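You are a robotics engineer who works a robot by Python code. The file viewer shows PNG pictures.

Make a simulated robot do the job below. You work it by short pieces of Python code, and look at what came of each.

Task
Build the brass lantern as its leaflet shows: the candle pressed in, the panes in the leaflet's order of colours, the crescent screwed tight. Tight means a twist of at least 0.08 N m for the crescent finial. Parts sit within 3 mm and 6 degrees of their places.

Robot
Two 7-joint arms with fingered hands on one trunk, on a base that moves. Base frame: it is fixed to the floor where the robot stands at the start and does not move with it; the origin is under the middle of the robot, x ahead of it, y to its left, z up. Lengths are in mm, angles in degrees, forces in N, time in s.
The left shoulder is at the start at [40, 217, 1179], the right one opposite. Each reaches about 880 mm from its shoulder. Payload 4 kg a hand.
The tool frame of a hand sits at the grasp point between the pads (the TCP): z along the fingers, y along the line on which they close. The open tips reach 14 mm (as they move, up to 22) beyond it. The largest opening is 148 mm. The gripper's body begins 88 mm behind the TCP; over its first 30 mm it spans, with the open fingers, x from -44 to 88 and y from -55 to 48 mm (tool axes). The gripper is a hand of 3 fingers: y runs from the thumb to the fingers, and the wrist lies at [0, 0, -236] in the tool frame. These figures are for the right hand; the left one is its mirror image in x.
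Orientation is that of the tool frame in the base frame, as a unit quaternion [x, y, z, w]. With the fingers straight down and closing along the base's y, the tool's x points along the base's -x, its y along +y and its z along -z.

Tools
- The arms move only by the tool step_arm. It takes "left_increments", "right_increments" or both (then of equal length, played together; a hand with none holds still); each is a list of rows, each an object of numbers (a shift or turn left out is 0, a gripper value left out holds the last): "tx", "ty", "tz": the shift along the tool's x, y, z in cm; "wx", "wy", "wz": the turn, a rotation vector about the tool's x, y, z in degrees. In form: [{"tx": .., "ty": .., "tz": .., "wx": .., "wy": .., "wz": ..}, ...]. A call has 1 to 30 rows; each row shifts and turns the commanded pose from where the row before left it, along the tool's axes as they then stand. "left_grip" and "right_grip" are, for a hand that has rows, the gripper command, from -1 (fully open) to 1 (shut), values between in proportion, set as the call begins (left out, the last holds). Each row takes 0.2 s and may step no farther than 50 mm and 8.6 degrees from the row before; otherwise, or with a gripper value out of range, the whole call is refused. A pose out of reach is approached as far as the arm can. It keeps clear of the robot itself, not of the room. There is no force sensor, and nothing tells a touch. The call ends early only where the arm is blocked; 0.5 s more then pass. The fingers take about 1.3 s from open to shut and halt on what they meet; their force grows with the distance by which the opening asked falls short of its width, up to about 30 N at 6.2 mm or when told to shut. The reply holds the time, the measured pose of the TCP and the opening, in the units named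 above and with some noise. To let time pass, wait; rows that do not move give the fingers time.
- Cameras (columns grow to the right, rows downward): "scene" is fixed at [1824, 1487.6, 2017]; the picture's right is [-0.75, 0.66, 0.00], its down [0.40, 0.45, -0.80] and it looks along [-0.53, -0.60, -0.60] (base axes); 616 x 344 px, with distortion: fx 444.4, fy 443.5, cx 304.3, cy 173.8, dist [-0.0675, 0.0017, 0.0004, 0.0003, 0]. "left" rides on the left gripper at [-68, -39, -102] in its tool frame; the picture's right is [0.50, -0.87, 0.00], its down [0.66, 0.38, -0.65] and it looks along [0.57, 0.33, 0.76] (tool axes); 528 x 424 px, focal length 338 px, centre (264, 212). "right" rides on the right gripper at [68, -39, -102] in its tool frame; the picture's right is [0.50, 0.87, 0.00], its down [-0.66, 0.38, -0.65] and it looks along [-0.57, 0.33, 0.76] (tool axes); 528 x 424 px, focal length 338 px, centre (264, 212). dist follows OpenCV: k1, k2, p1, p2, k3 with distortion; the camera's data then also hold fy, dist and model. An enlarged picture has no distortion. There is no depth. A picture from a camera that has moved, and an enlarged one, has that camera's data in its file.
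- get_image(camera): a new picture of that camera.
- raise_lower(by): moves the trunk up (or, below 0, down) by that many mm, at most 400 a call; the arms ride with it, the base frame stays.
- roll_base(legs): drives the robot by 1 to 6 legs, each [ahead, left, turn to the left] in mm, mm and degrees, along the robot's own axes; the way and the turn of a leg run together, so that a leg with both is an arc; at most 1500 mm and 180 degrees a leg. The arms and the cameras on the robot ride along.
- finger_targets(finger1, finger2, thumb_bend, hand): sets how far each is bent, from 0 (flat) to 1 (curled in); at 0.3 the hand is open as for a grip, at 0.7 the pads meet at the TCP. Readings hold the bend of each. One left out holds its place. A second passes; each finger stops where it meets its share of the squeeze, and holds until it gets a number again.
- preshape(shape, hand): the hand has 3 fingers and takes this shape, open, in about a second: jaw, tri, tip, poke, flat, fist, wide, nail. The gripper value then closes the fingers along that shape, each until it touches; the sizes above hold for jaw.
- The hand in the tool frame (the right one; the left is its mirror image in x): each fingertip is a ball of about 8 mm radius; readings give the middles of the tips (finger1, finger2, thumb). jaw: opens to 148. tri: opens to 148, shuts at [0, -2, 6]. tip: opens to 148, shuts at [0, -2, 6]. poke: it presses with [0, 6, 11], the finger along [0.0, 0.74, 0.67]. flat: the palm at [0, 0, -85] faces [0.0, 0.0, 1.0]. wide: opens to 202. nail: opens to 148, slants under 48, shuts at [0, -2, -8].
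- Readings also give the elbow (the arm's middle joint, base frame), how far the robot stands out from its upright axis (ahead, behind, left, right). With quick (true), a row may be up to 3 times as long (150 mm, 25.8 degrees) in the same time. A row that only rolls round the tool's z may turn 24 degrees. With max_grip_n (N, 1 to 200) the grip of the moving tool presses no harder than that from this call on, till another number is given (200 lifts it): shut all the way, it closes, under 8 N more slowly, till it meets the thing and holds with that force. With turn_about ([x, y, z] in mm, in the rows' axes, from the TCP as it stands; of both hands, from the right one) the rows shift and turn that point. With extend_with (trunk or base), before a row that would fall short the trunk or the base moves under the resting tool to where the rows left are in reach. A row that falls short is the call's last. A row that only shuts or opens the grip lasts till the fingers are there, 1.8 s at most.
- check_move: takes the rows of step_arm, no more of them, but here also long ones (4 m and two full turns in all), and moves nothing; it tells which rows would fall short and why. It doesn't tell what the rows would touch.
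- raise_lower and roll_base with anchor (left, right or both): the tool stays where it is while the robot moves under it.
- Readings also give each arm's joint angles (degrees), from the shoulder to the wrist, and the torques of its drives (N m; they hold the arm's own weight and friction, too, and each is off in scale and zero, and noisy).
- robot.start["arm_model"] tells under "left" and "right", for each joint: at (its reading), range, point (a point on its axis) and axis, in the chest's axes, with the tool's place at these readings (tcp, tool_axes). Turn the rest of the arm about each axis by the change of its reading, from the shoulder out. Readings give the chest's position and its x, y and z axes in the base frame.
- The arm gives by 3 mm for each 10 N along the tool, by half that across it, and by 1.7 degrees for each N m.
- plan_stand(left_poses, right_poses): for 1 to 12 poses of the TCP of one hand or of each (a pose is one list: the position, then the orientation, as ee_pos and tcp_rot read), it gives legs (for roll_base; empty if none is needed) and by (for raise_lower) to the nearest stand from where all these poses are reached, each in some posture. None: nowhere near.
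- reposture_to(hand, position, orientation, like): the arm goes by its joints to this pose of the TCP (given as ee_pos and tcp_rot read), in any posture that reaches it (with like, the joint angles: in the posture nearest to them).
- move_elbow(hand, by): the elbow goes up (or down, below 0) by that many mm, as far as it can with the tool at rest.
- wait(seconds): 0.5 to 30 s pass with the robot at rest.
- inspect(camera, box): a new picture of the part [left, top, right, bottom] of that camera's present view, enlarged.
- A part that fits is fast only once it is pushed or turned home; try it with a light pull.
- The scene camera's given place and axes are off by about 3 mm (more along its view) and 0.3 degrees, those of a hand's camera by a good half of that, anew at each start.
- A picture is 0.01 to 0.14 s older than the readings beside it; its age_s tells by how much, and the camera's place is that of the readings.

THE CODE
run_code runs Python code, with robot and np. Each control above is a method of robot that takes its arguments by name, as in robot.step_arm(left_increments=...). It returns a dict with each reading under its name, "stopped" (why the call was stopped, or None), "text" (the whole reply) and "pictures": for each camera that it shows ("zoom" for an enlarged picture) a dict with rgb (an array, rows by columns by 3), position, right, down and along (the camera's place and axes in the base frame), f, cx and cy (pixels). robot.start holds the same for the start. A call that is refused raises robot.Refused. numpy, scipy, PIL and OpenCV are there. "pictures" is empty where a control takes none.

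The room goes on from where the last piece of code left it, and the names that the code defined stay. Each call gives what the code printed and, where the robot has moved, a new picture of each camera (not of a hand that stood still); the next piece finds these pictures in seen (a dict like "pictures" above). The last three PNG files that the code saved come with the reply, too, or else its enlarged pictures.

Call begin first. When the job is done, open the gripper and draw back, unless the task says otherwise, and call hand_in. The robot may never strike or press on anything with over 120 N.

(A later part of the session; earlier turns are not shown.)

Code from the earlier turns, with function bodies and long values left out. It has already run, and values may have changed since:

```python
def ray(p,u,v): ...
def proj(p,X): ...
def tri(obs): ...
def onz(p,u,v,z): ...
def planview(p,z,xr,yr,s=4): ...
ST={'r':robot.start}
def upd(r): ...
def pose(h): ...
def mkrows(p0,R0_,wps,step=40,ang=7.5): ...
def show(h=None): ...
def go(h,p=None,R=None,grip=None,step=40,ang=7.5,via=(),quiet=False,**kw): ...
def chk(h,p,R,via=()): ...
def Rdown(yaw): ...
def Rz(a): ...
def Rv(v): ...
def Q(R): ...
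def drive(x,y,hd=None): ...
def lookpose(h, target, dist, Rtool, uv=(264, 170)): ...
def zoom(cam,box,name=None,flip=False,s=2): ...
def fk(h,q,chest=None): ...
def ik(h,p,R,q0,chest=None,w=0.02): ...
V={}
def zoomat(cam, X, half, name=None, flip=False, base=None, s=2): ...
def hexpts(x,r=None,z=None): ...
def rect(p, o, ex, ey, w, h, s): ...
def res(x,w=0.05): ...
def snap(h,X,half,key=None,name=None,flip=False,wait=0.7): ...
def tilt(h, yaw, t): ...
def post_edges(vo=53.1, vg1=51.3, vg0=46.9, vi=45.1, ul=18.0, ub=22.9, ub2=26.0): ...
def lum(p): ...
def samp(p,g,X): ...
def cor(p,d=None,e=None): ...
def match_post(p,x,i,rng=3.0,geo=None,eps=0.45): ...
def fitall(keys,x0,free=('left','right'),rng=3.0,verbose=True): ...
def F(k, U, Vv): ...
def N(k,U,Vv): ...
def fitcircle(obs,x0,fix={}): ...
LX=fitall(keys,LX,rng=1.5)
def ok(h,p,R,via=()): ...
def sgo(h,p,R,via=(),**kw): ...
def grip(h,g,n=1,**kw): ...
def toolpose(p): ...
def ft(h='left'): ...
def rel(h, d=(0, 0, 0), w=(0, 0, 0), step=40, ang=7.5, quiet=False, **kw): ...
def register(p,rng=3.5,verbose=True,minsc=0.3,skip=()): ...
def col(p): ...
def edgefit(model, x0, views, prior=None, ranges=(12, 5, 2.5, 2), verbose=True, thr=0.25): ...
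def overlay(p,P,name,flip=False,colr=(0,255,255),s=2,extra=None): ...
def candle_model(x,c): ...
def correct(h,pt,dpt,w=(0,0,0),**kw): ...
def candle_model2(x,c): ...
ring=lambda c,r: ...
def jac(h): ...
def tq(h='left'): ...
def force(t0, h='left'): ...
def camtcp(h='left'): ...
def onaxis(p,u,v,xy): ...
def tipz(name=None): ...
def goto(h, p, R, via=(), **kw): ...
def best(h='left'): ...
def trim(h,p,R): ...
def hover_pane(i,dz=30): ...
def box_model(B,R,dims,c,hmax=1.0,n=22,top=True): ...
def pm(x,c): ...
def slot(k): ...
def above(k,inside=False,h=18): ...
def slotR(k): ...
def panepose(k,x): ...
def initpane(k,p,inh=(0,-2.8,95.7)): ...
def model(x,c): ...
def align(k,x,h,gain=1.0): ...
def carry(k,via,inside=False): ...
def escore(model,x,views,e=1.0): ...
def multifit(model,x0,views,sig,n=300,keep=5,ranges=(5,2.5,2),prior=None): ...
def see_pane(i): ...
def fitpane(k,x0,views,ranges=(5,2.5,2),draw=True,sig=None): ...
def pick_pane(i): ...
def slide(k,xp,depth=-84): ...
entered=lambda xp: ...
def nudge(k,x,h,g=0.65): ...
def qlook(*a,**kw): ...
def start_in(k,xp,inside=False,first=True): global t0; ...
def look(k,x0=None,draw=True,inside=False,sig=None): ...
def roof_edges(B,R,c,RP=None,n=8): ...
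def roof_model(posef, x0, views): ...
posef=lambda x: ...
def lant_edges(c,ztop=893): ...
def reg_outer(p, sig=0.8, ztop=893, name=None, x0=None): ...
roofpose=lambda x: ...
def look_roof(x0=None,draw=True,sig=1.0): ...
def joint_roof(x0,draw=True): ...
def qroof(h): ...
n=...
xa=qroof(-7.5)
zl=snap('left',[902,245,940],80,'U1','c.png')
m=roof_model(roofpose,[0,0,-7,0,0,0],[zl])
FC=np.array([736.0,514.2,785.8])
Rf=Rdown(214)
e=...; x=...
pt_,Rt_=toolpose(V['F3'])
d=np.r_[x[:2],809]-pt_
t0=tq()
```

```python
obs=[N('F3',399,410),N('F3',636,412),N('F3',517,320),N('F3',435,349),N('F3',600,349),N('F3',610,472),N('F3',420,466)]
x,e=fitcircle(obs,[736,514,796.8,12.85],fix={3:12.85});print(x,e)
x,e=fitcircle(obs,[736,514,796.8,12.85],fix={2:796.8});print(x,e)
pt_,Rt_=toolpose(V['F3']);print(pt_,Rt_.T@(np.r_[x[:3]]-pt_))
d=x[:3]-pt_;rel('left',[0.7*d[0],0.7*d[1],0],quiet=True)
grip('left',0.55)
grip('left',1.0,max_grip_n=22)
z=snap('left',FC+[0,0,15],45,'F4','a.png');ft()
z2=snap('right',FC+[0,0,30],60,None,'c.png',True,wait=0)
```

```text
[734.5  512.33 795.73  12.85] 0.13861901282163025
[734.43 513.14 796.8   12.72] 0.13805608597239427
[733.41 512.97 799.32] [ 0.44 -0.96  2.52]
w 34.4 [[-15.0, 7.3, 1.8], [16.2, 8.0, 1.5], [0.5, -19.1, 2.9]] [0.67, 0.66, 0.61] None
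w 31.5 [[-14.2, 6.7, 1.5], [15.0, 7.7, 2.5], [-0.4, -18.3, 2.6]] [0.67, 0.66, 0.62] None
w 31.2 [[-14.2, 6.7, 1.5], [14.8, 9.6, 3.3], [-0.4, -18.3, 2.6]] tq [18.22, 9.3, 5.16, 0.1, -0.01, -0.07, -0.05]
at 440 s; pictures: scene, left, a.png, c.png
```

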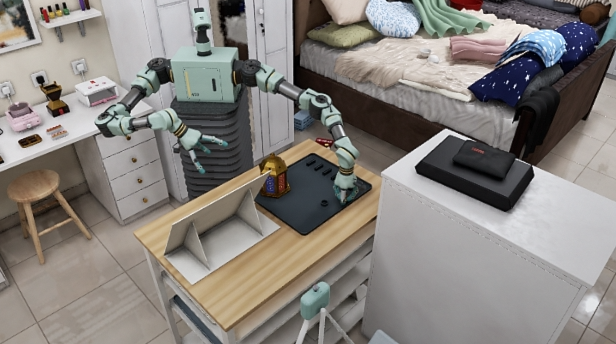

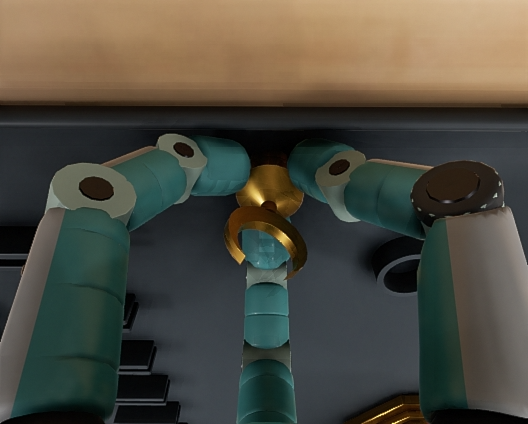

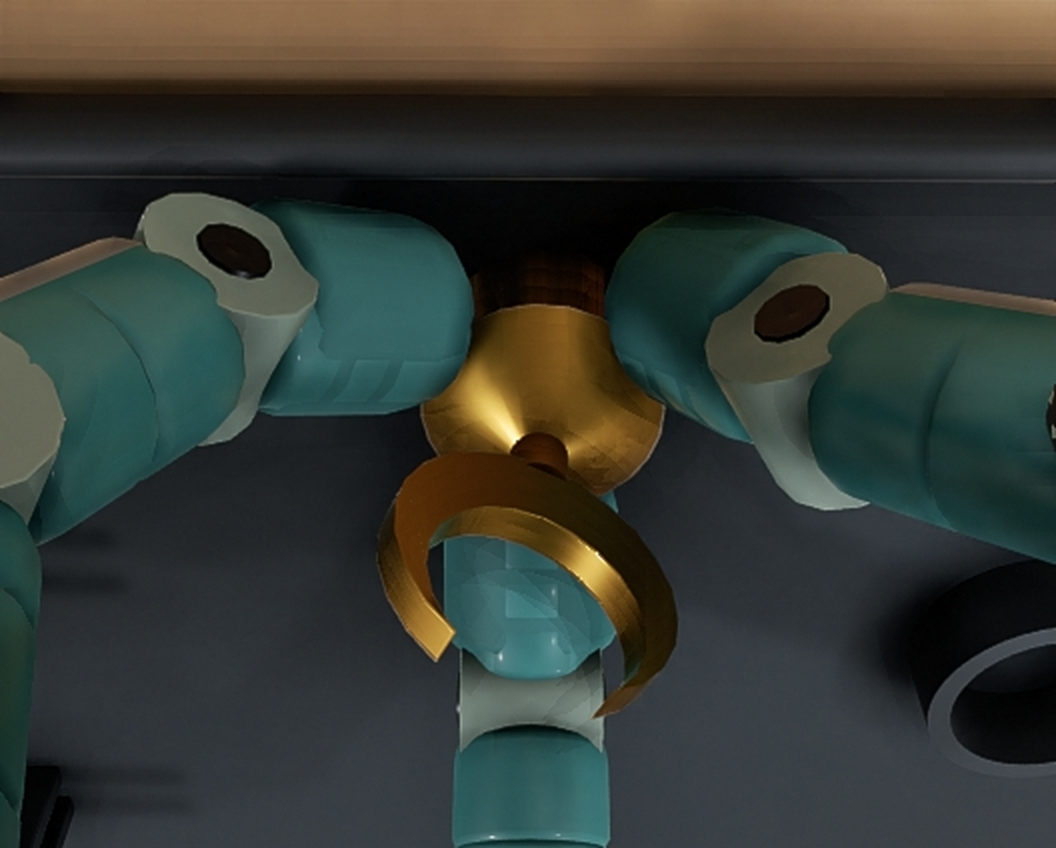

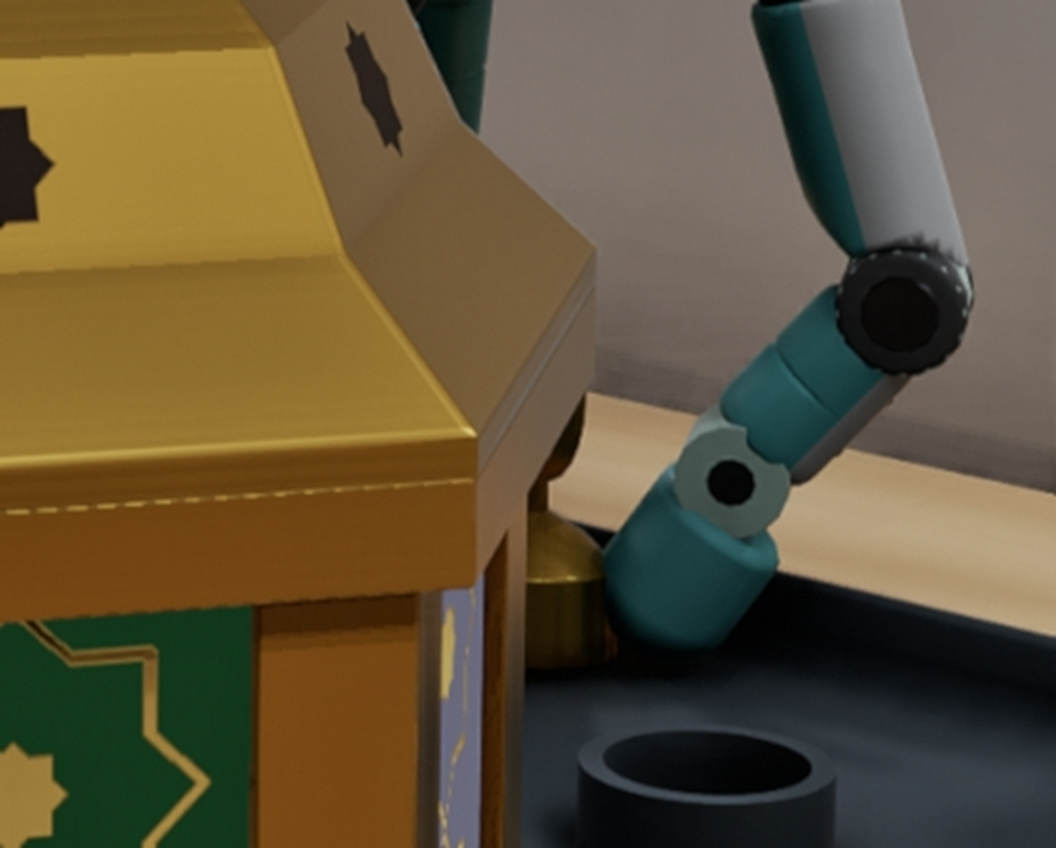

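```python
grip('left',0.46)
upd(robot.wait(seconds=0.5));ft()
z=snap('left',FC+[0,0,15],45,'F3','b.png',wait=0)
t0=tq();rel('left',[0,0,-1],quiet=True);upd(robot.wait(seconds=0.5));print(force(t0),best()[0])
grip('left',1.0,max_grip_n=6)
upd(robot.wait(seconds=1.0));ft()
z=snap('left',FC+[0,0,15],45,'F4','a.png',wait=0)
z2=snap('right',FC+[0,0,30],60,None,'c.png',True,wait=0)
```

```text
w 38.8 [[-23.1, 12.6, 5.8], [22.8, 13.8, 5.3], [0.2, -27.1, 5.5]] [0.6, 0.6, 0.6] None
w 40.7 [[-23.3, 13.1, 6.1], [23.9, 14.0, 5.0], [0.3, -27.8, 6.2]] tq [17.44, 7.83, 4.51, 0.61, -0.03, -0.07, -0.01]
[-0.23 -0.5  -3.19] [735.17 514.4  799.7 ]
w 20.5 [[-16.9, 9.9, 6.0], [16.5, 10.1, 5.8], [0.2, -18.6, 6.1]] [0.64, 0.63, 0.65] None
w 21.2 [[-16.0, 9.2, 5.9], [16.0, 9.9, 4.5], [-0.3, -16.7, 6.8]] tq [15.16, 8.5, 3.96, 0.53, 0.1, 0.03, -0.04]
at 445 s; pictures: scene, left, b.png, a.png, c.png
```

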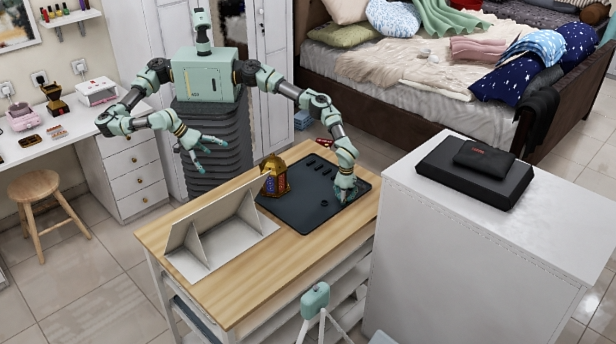

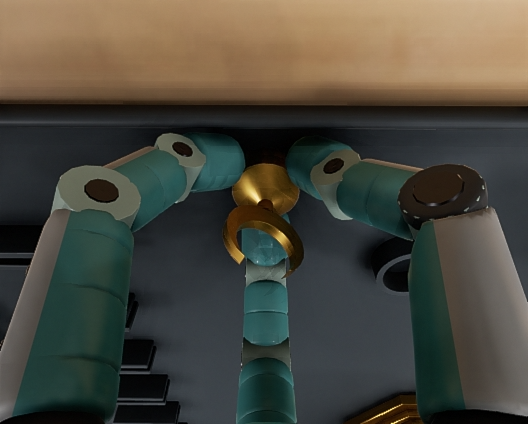

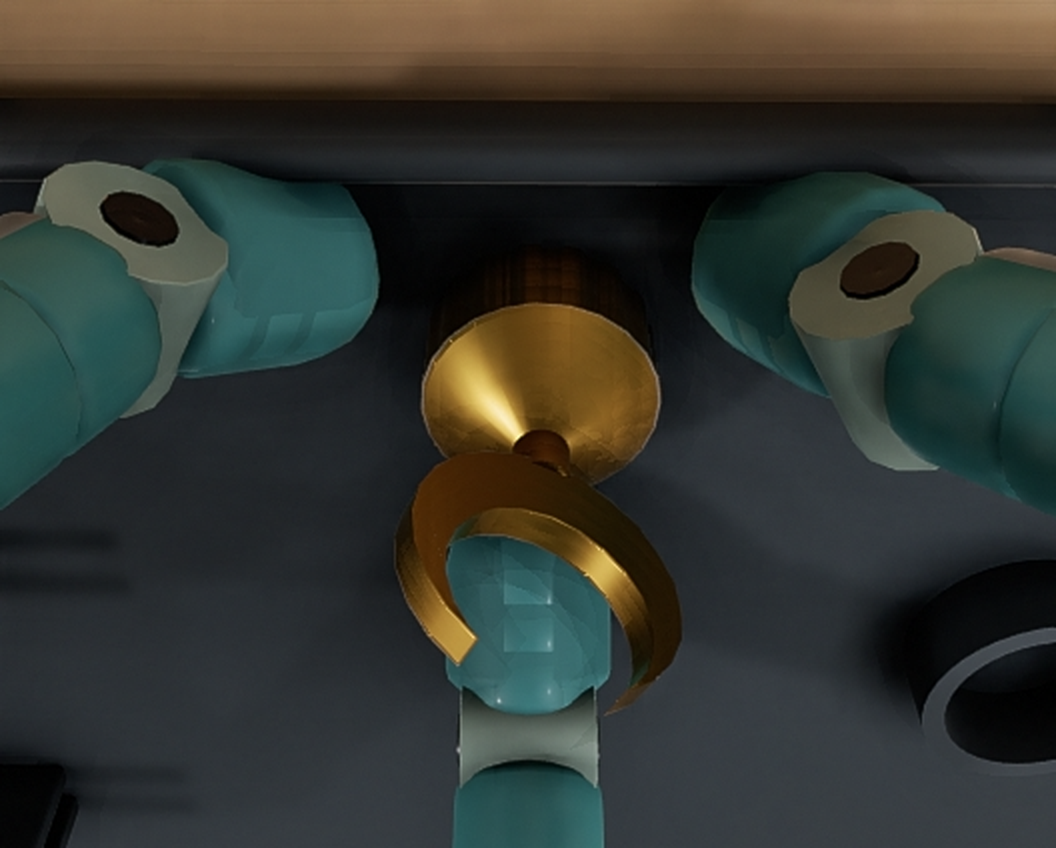

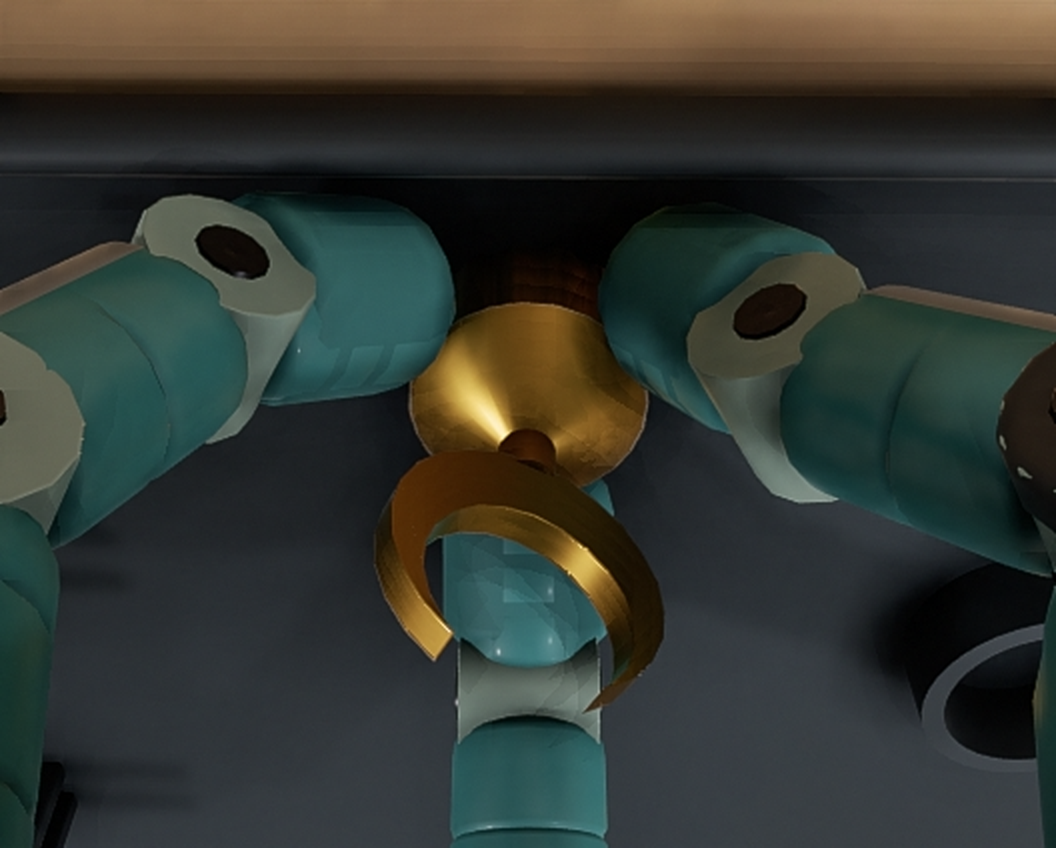

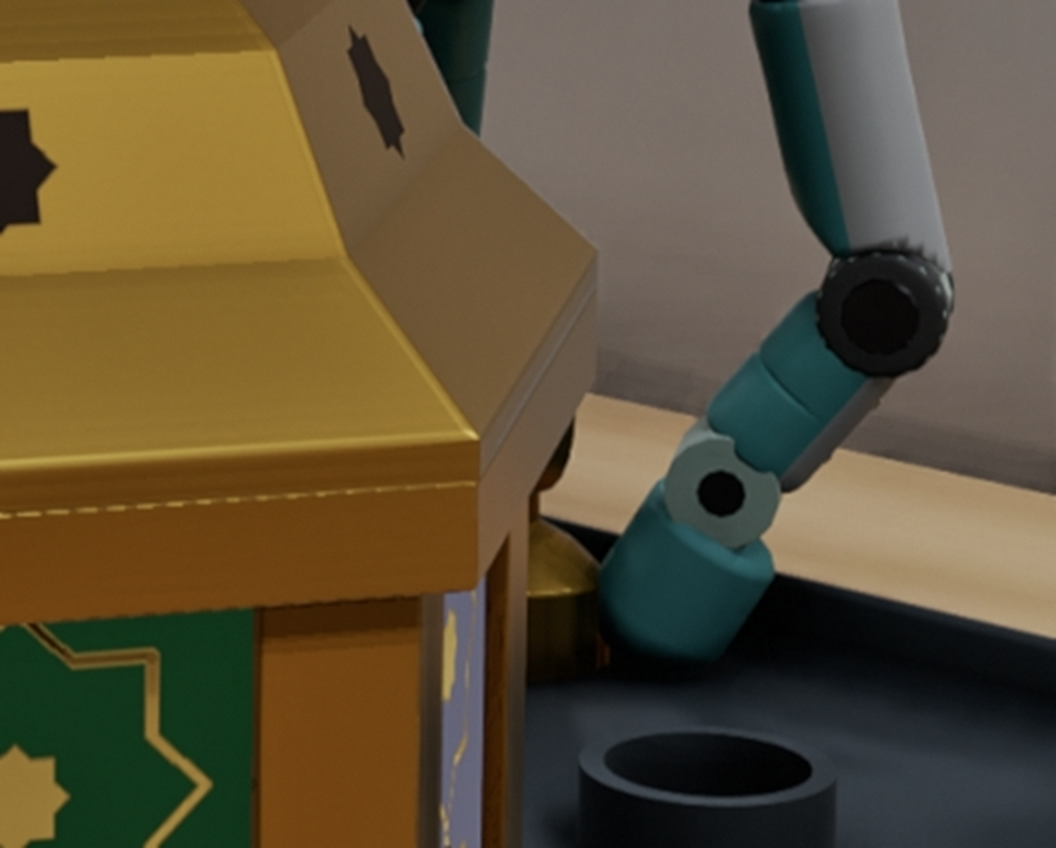

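```python
rel('left',[0,0,5],step=2.5,quiet=True)
grip('left',1.0,max_grip_n=12)
upd(robot.wait(seconds=1.0));ft()
z=snap('left',FC+[0,0,20],45,'F4','b.png',wait=0)
rel('left',[0,0,10],step=5,quiet=True);upd(robot.wait(seconds=2));ft()
z=snap('left',FC+[0,0,30],45,'F4','a.png',wait=0)
z2=snap('scene',FC+[0,0,30],125,None,'c.png',wait=0)
```

```text
w 21.3 [[-14.7, 8.7, 5.1], [15.5, 9.1, 5.1], [-0.3, -17.4, 5.1]] [0.65, 0.64, 0.65] None
w 21.0 [[-14.7, 8.7, 5.1], [15.5, 9.1, 5.1], [-0.3, -17.4, 5.1]] tq [18.15, 8.82, 4.88, 0.34, 0.0, -0.06, -0.04]
w 20.9 [[-14.7, 8.7, 5.1], [15.5, 9.1, 5.1], [-0.3, -17.4, 5.1]] tq [18.31, 8.51, 4.65, 0.5, 0.0, -0.09, 0.01]
at 450 s; pictures: scene, left, b.png, a.png, c.png
```

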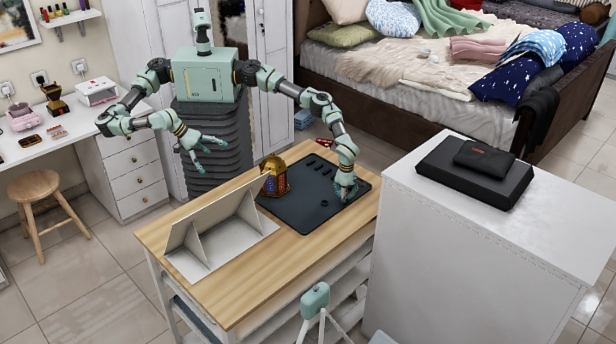

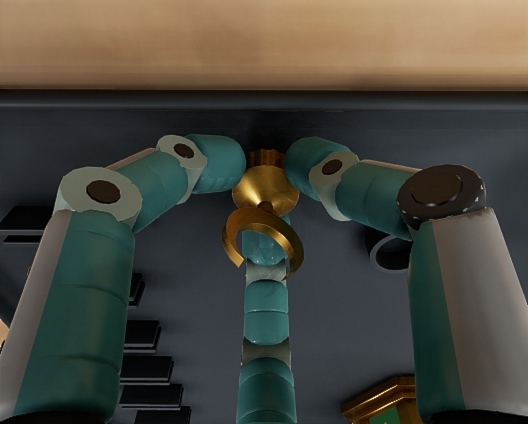

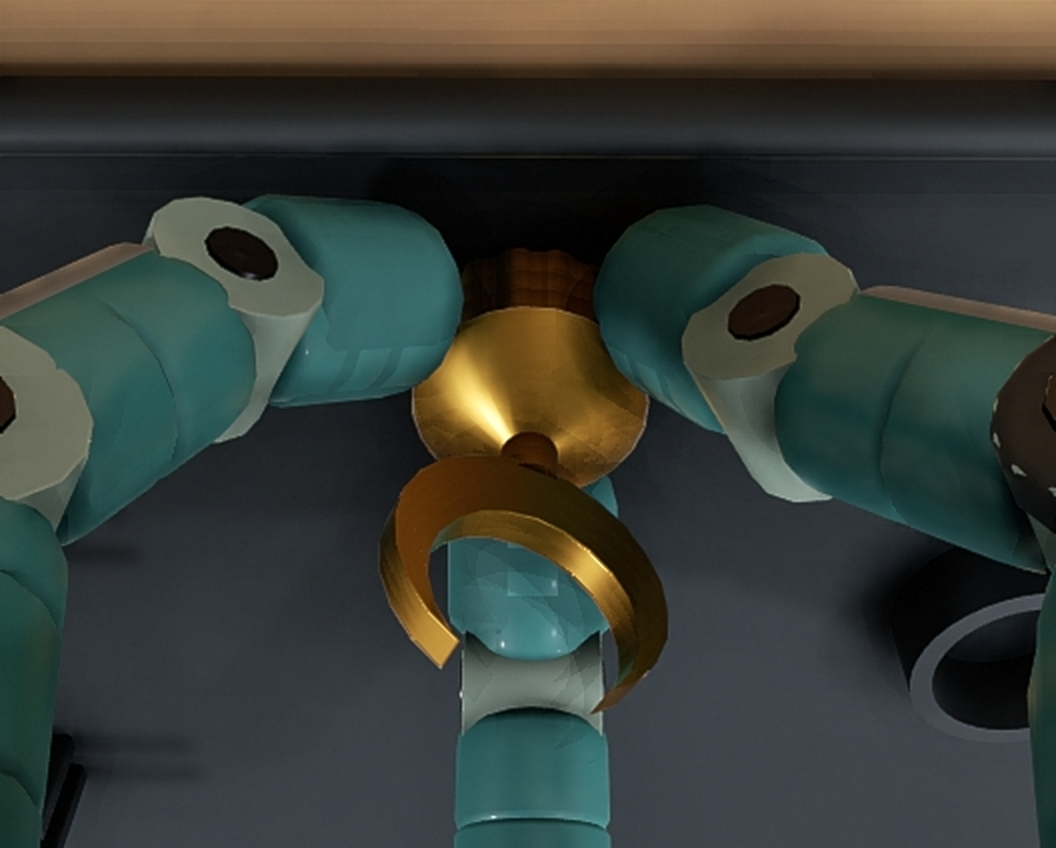

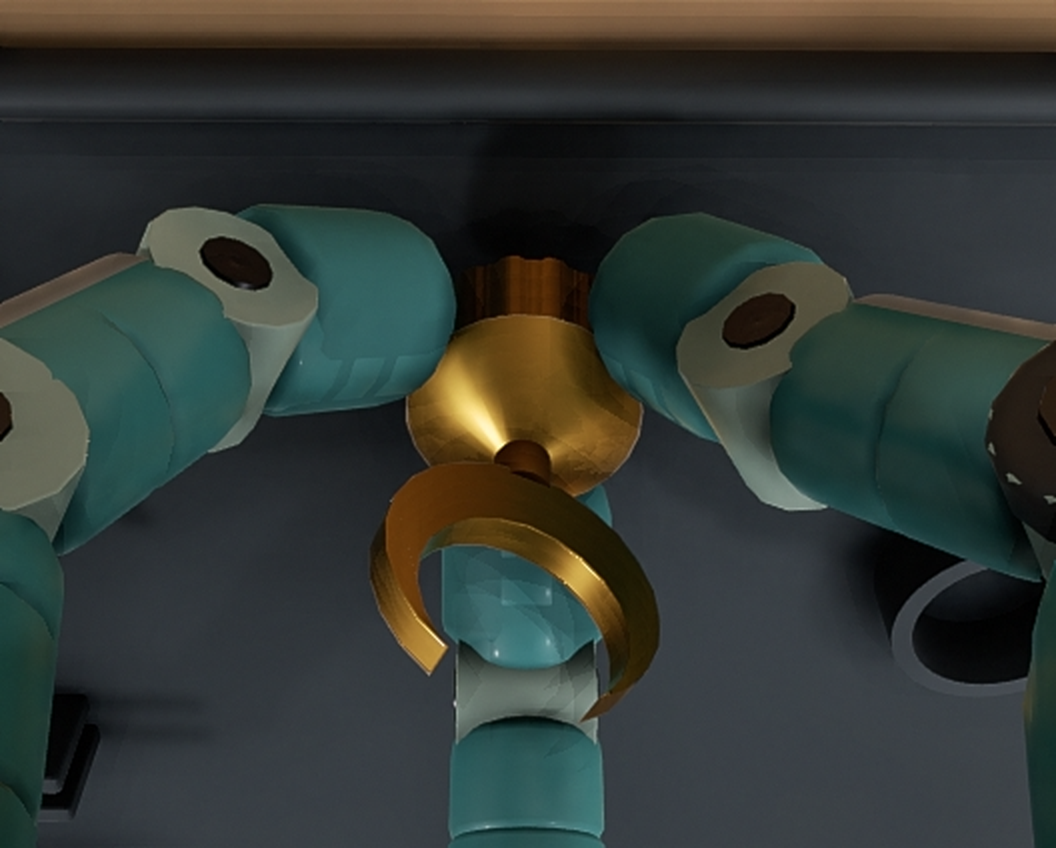

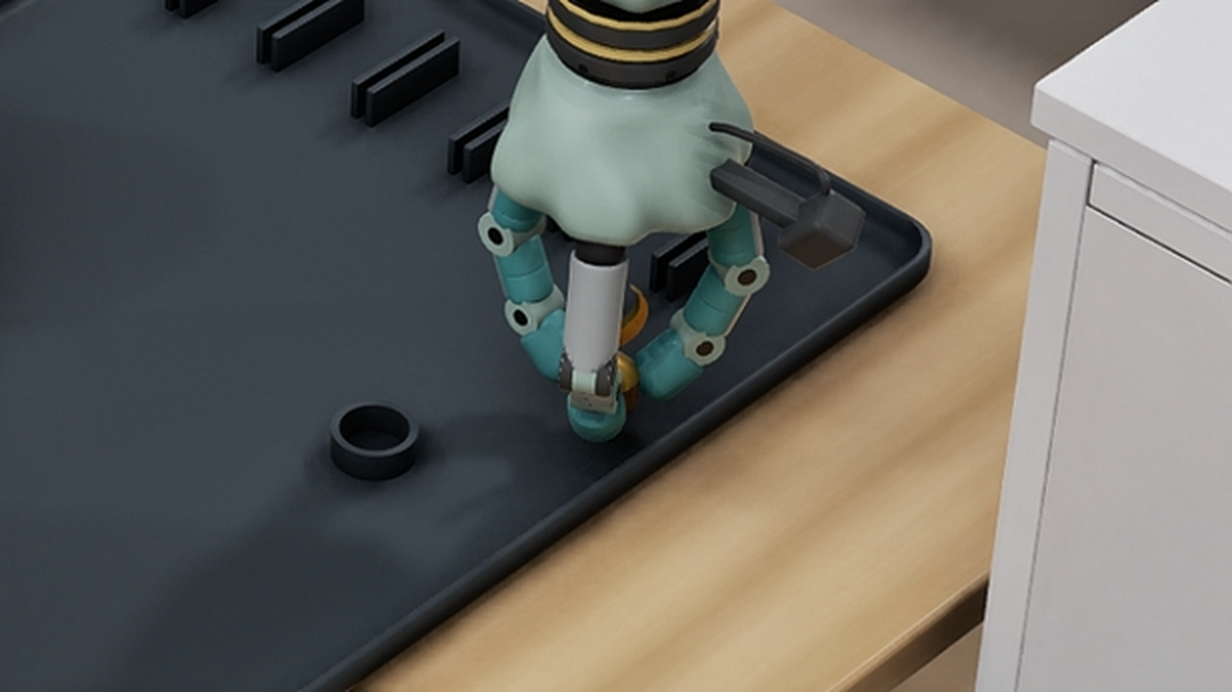

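```python
rel('left',[0,0,100],step=15,quiet=True)
Rs_=Rdown(320)
goto('left',[LX[0],LX[1],1025],Rs_,via=[([770,440,1020],Rdown(240))],step=18,ang=5)
print(trim('left',[LX[0],LX[1],1006],Rs_));show('left')
z=snap('left',[LX[0],LX[1],975],55,'W1','a.png')
z2=snap('right',[LX[0],LX[1],990],45,'W2','b.png',True,wait=0)
z3=snap('scene',[LX[0],LX[1],960],125,'W3','c.png',wait=0);ft()
```

```text
(array([ -0.76,   0.63, -17.81]), array([-0.42, -0.06, -0.15]))
left [ 900.   244.9 1006.5] z [0.004, -0.0, -1.0] y [0.768, -0.641, 0.004] w 21.3 q [78.8, 68.3, -63.1, 123.8, -134.0, 134.0, 100.7] elbow [630.4, 261.0, 1166.2]
t 458.6 base [874.3, -272.6, 44.9] chest [877.1, -263.9, 1182.6] stopped None
w 21.3 [[-14.8, 9.3, 5.5], [15.5, 9.1, 5.1], [-0.9, -17.2, 4.4]] tq [16.1, 3.0, 6.13, 0.18, -0.03, -0.02, 0.03]
at 459 s; pictures: scene, left, a.png, b.png, c.png
```

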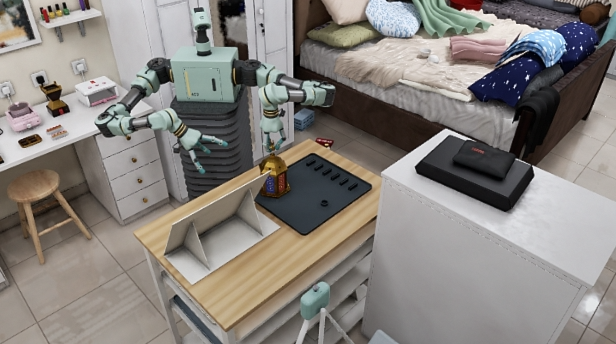

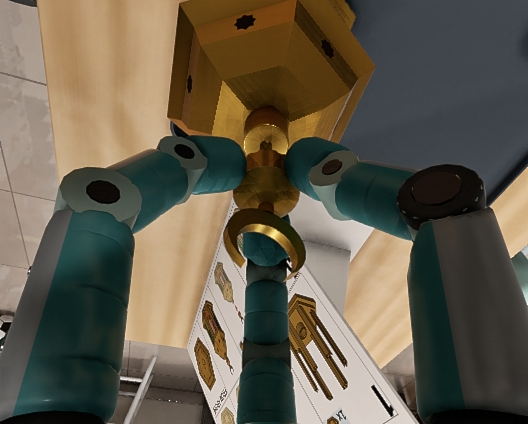

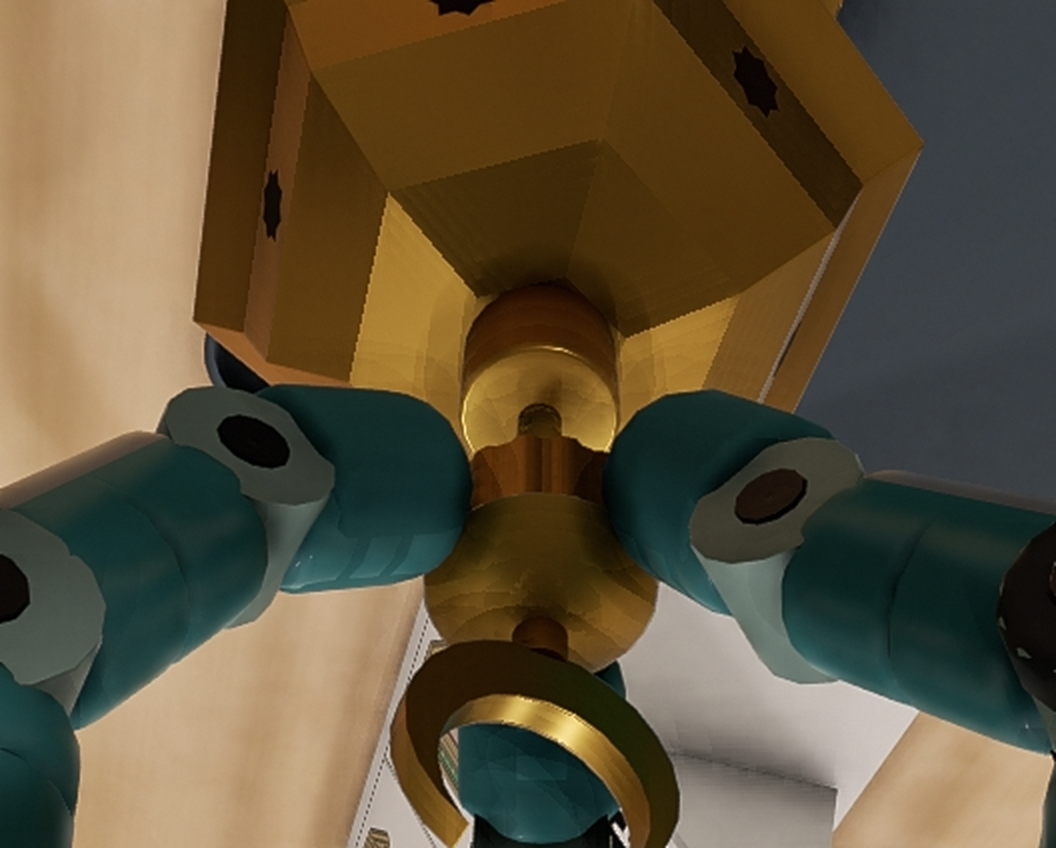

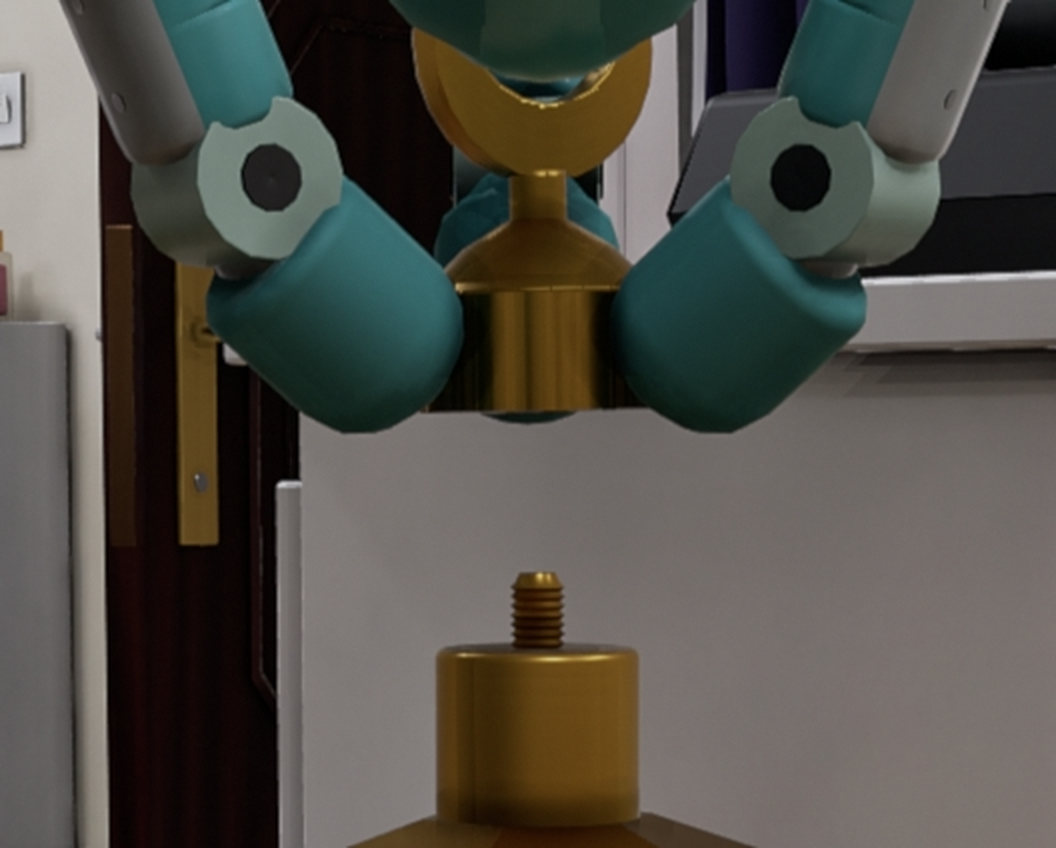

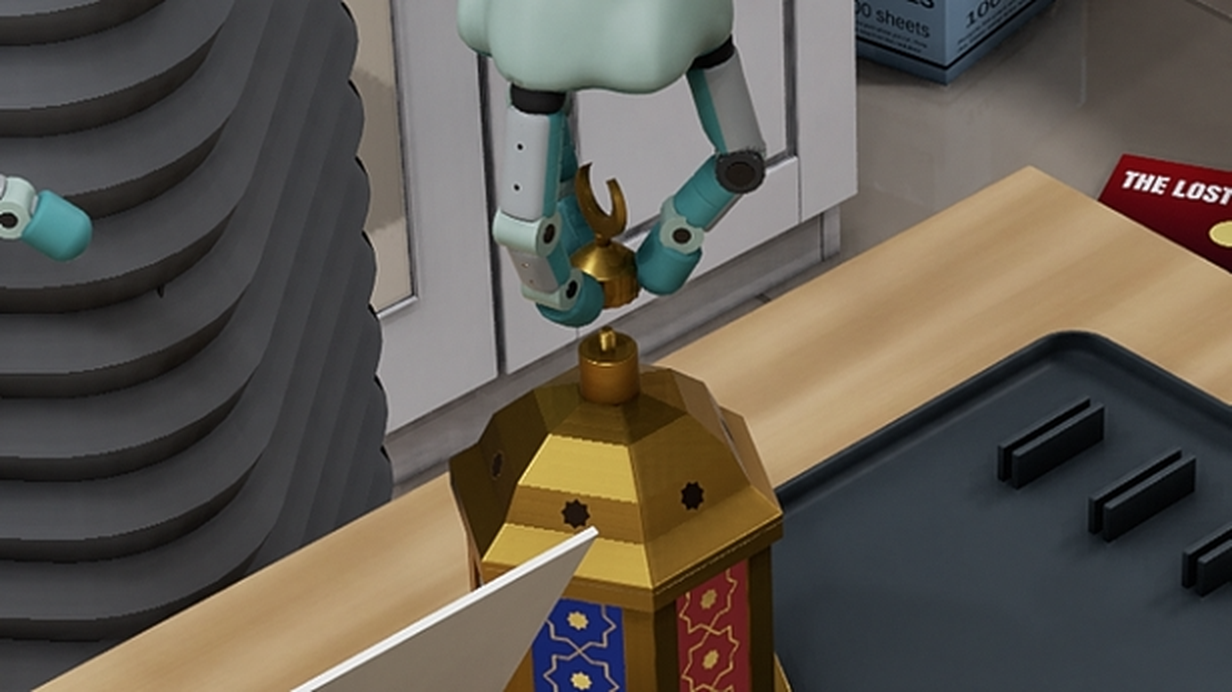

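```python
def vaxis(obs):
    A=[];b=[]
    for p,u,v in obs:
        o,d=ray(p,u,v);n=np.array([-d[1],d[0]]);n/=np.linalg.norm(n);A.append(n);b.append(n@o[:2])
    return np.linalg.lstsq(np.array(A),np.array(b),rcond=None)[0]
st=vaxis([N('W1',540,410),F('W2',537.5,700)]);fo=vaxis([N('W1',541.5,585),F('W2',538,300)]);nk=vaxis([N('W1',540.5,632),F('W2',538.5,195)])
print(st,fo,nk)
print('stud top',onaxis(*F('W2',538,573),st),'neck top',onaxis(*F('W2',538,651),st),'foot bottom',onaxis(*F('W2',536,410),fo),'foot top',onaxis(*F('W2',536,290),fo))
z=snap('left',[LX[0],LX[1],1005],42,'W1b','a.png',wait=0)
z2=snap('right',[LX[0],LX[1],992],28,'W2b','b.png',True,wait=0)
print(toolpose(z))
```

```text
[903.77 246.35] [903.66 246.48] [903.82 246.42]
stud top [903.8  246.38 975.17] neck top [903.81 246.39 966.84] foot bottom [903.53 246.33 992.44] foot top [ 903.53  246.32 1005.03]
(array([ 901.7 ,  245.28, 1008.57]), array([[ 0.64,  0.77,  0.01],
       [ 0.77, -0.64, -0.  ],
       [ 0.  ,  0.01, -1.  ]]))
at 459 s; pictures: a.png, b.png
```

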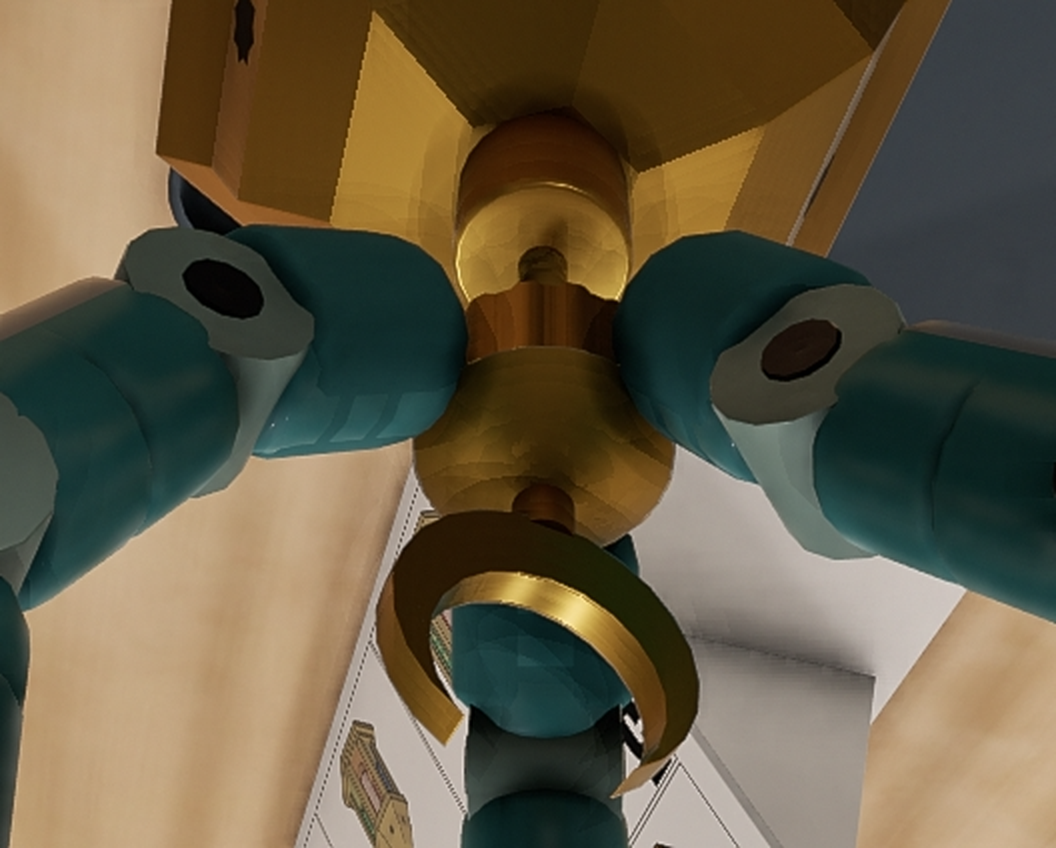

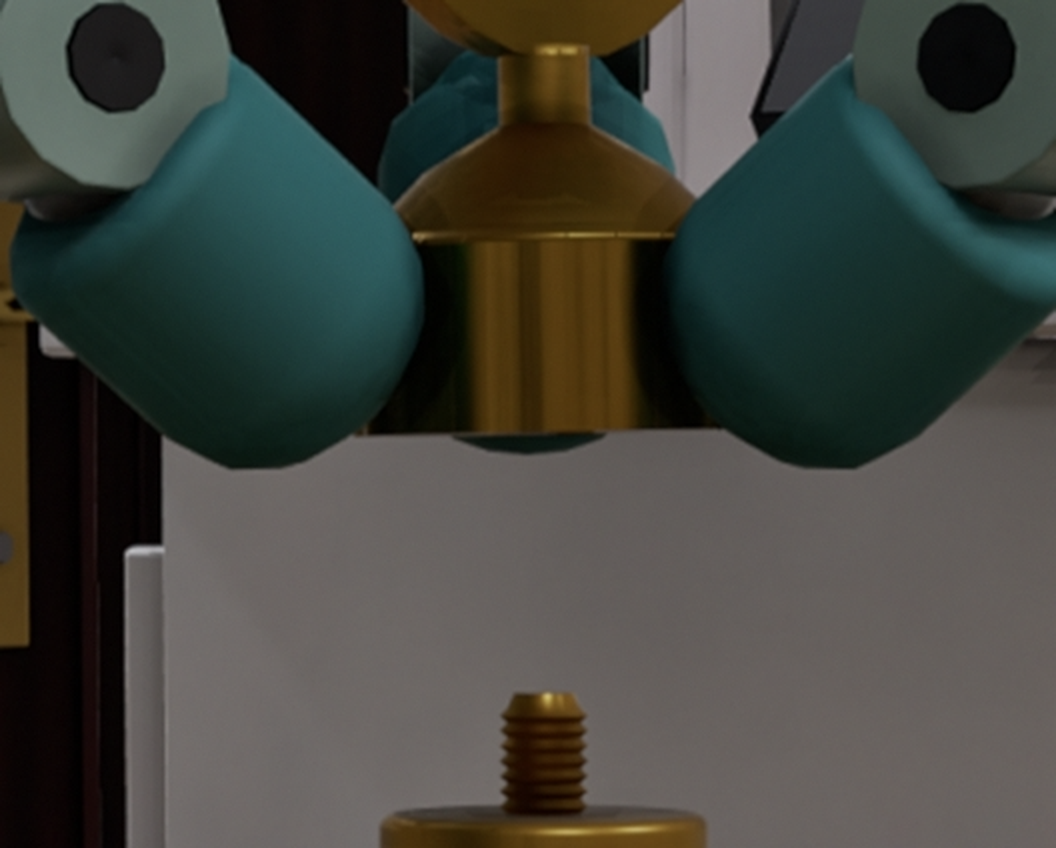

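```python
rel('left',[0.15,0,-14],step=4,quiet=True)
z=snap('left',[LX[0],LX[1],980],38,'W1','a.png')
z2=snap('right',[LX[0],LX[1],980],28,'W2','b.png',True,wait=0)
z3=snap('scene',[LX[0],LX[1],975],125,'W3','c.png',wait=0);ft()
```

```text
w 21.3 [[-14.8, 9.2, 5.1], [15.5, 9.1, 5.1], [-0.9, -17.2, 4.4]] tq [15.38, 3.41, 6.61, -0.05, 0.03, 0.02, -0.05]
at 461 s; pictures: scene, left, a.png, b.png, c.png
```

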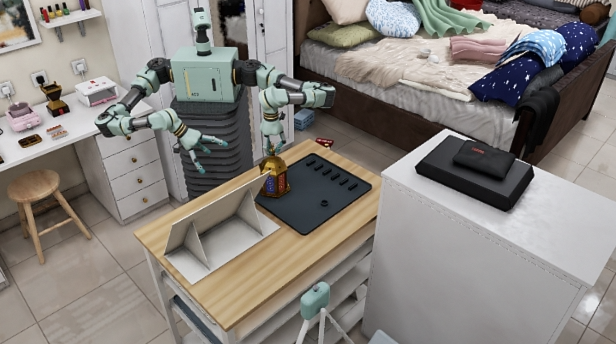

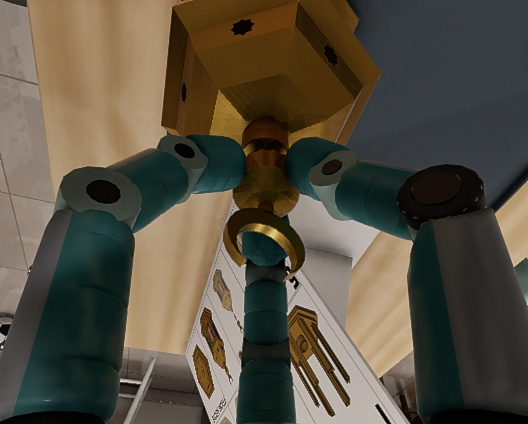

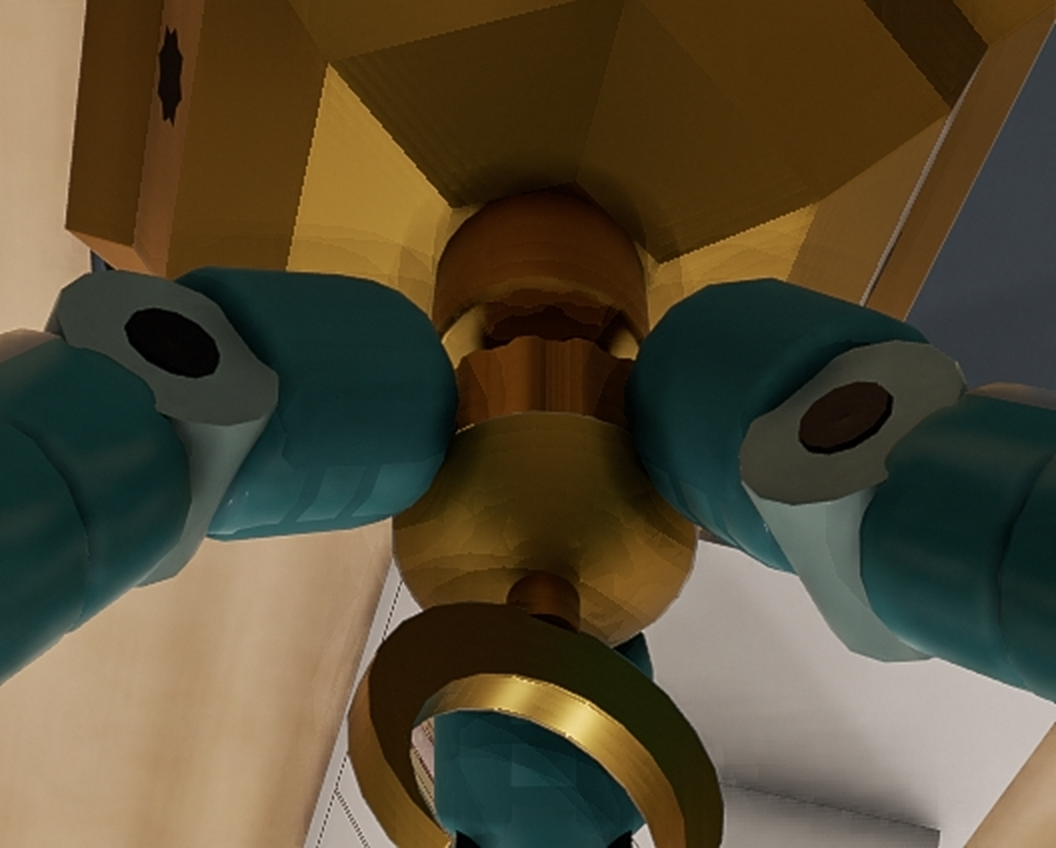

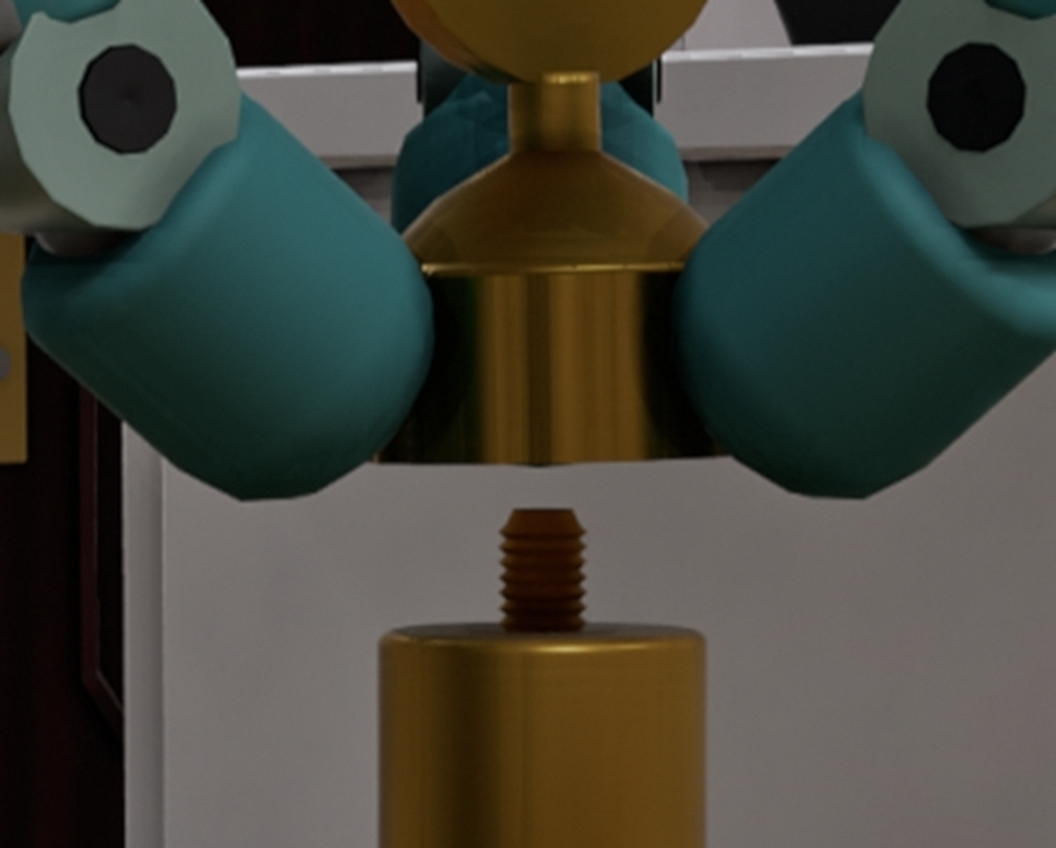

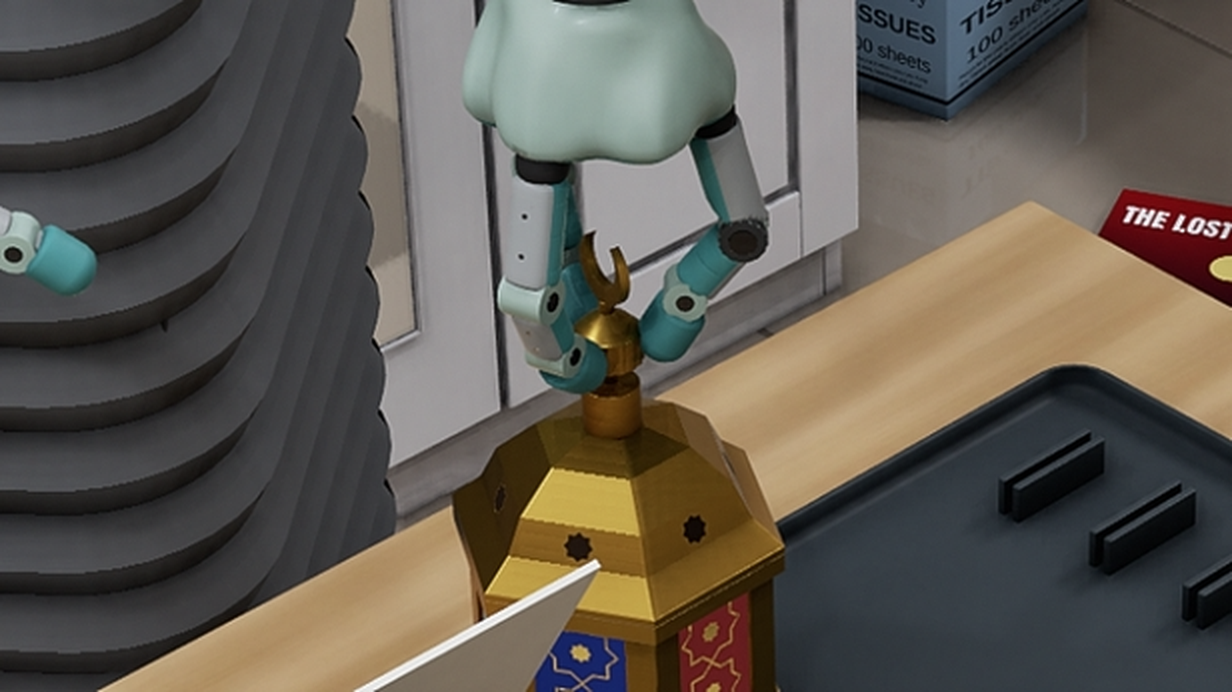

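```python
st=vaxis([N('W1',540.5,320),F('W2',542,640)]);fo=vaxis([N('W1',545,530),F('W2',555,200)]);print(st,fo,st-fo)
d=st-fo
rel('left',[0.85*d[0],0.85*d[1],-1.5],quiet=True)
z2=snap('right',[LX[0],LX[1],980],28,'W2','c.png',True);t0=tq()
for i in range(6):
    rel('left',[0,0,-1.3],quiet=True);upd(robot.wait(seconds=0.5));F_=force(t0);print(best()[0],F_,tq())
    if F_[2]<-3:break
z=snap('left',[LX[0],LX[1],980],38,'W1','a.png',wait=0)
z2=snap('right',[LX[0],LX[1],980],28,'W2','b.png',True,wait=0);ft()
```

```text
[904.07 245.99] [904.58 246.66] [-0.51 -0.67]
[901.79 244.98 990.15] [-0.68  0.18  0.06] [15.92  3.51  6.22  0.03  0.02  0.01  0.01]
[901.32 244.78 989.65] [-0.14  0.19  0.15] [16.07  3.06  6.31  0.11 -0.02 -0.06 -0.04]
[901.51 244.6  987.83] [-0.31  0.72  0.12] [16.44  3.51  6.11  0.07 -0.12 -0.12  0.02]
[901.39 244.54 986.72] [-0.55  0.22  0.67] [15.73  3.96  6.64  0.37  0.01 -0.04 -0.05]
[901.59 244.65 986.26] [-0.64  0.15 -1.86] [15.21  3.58  5.73 -0.09  0.04  0.   -0.03]
[901.81 244.66 986.4 ] [ 0.12  0.28 -4.71] [14.07  2.81  5.31  0.67 -0.08 -0.1  -0.05]
w 20.8 [[-14.8, 9.2, 5.1], [15.5, 9.1, 5.1], [-1.1, -15.9, 4.5]] tq [14.07, 2.81, 5.31, 0.67, -0.08, -0.1, -0.05]
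at 471 s; pictures: scene, left, c.png, a.png, b.png
```

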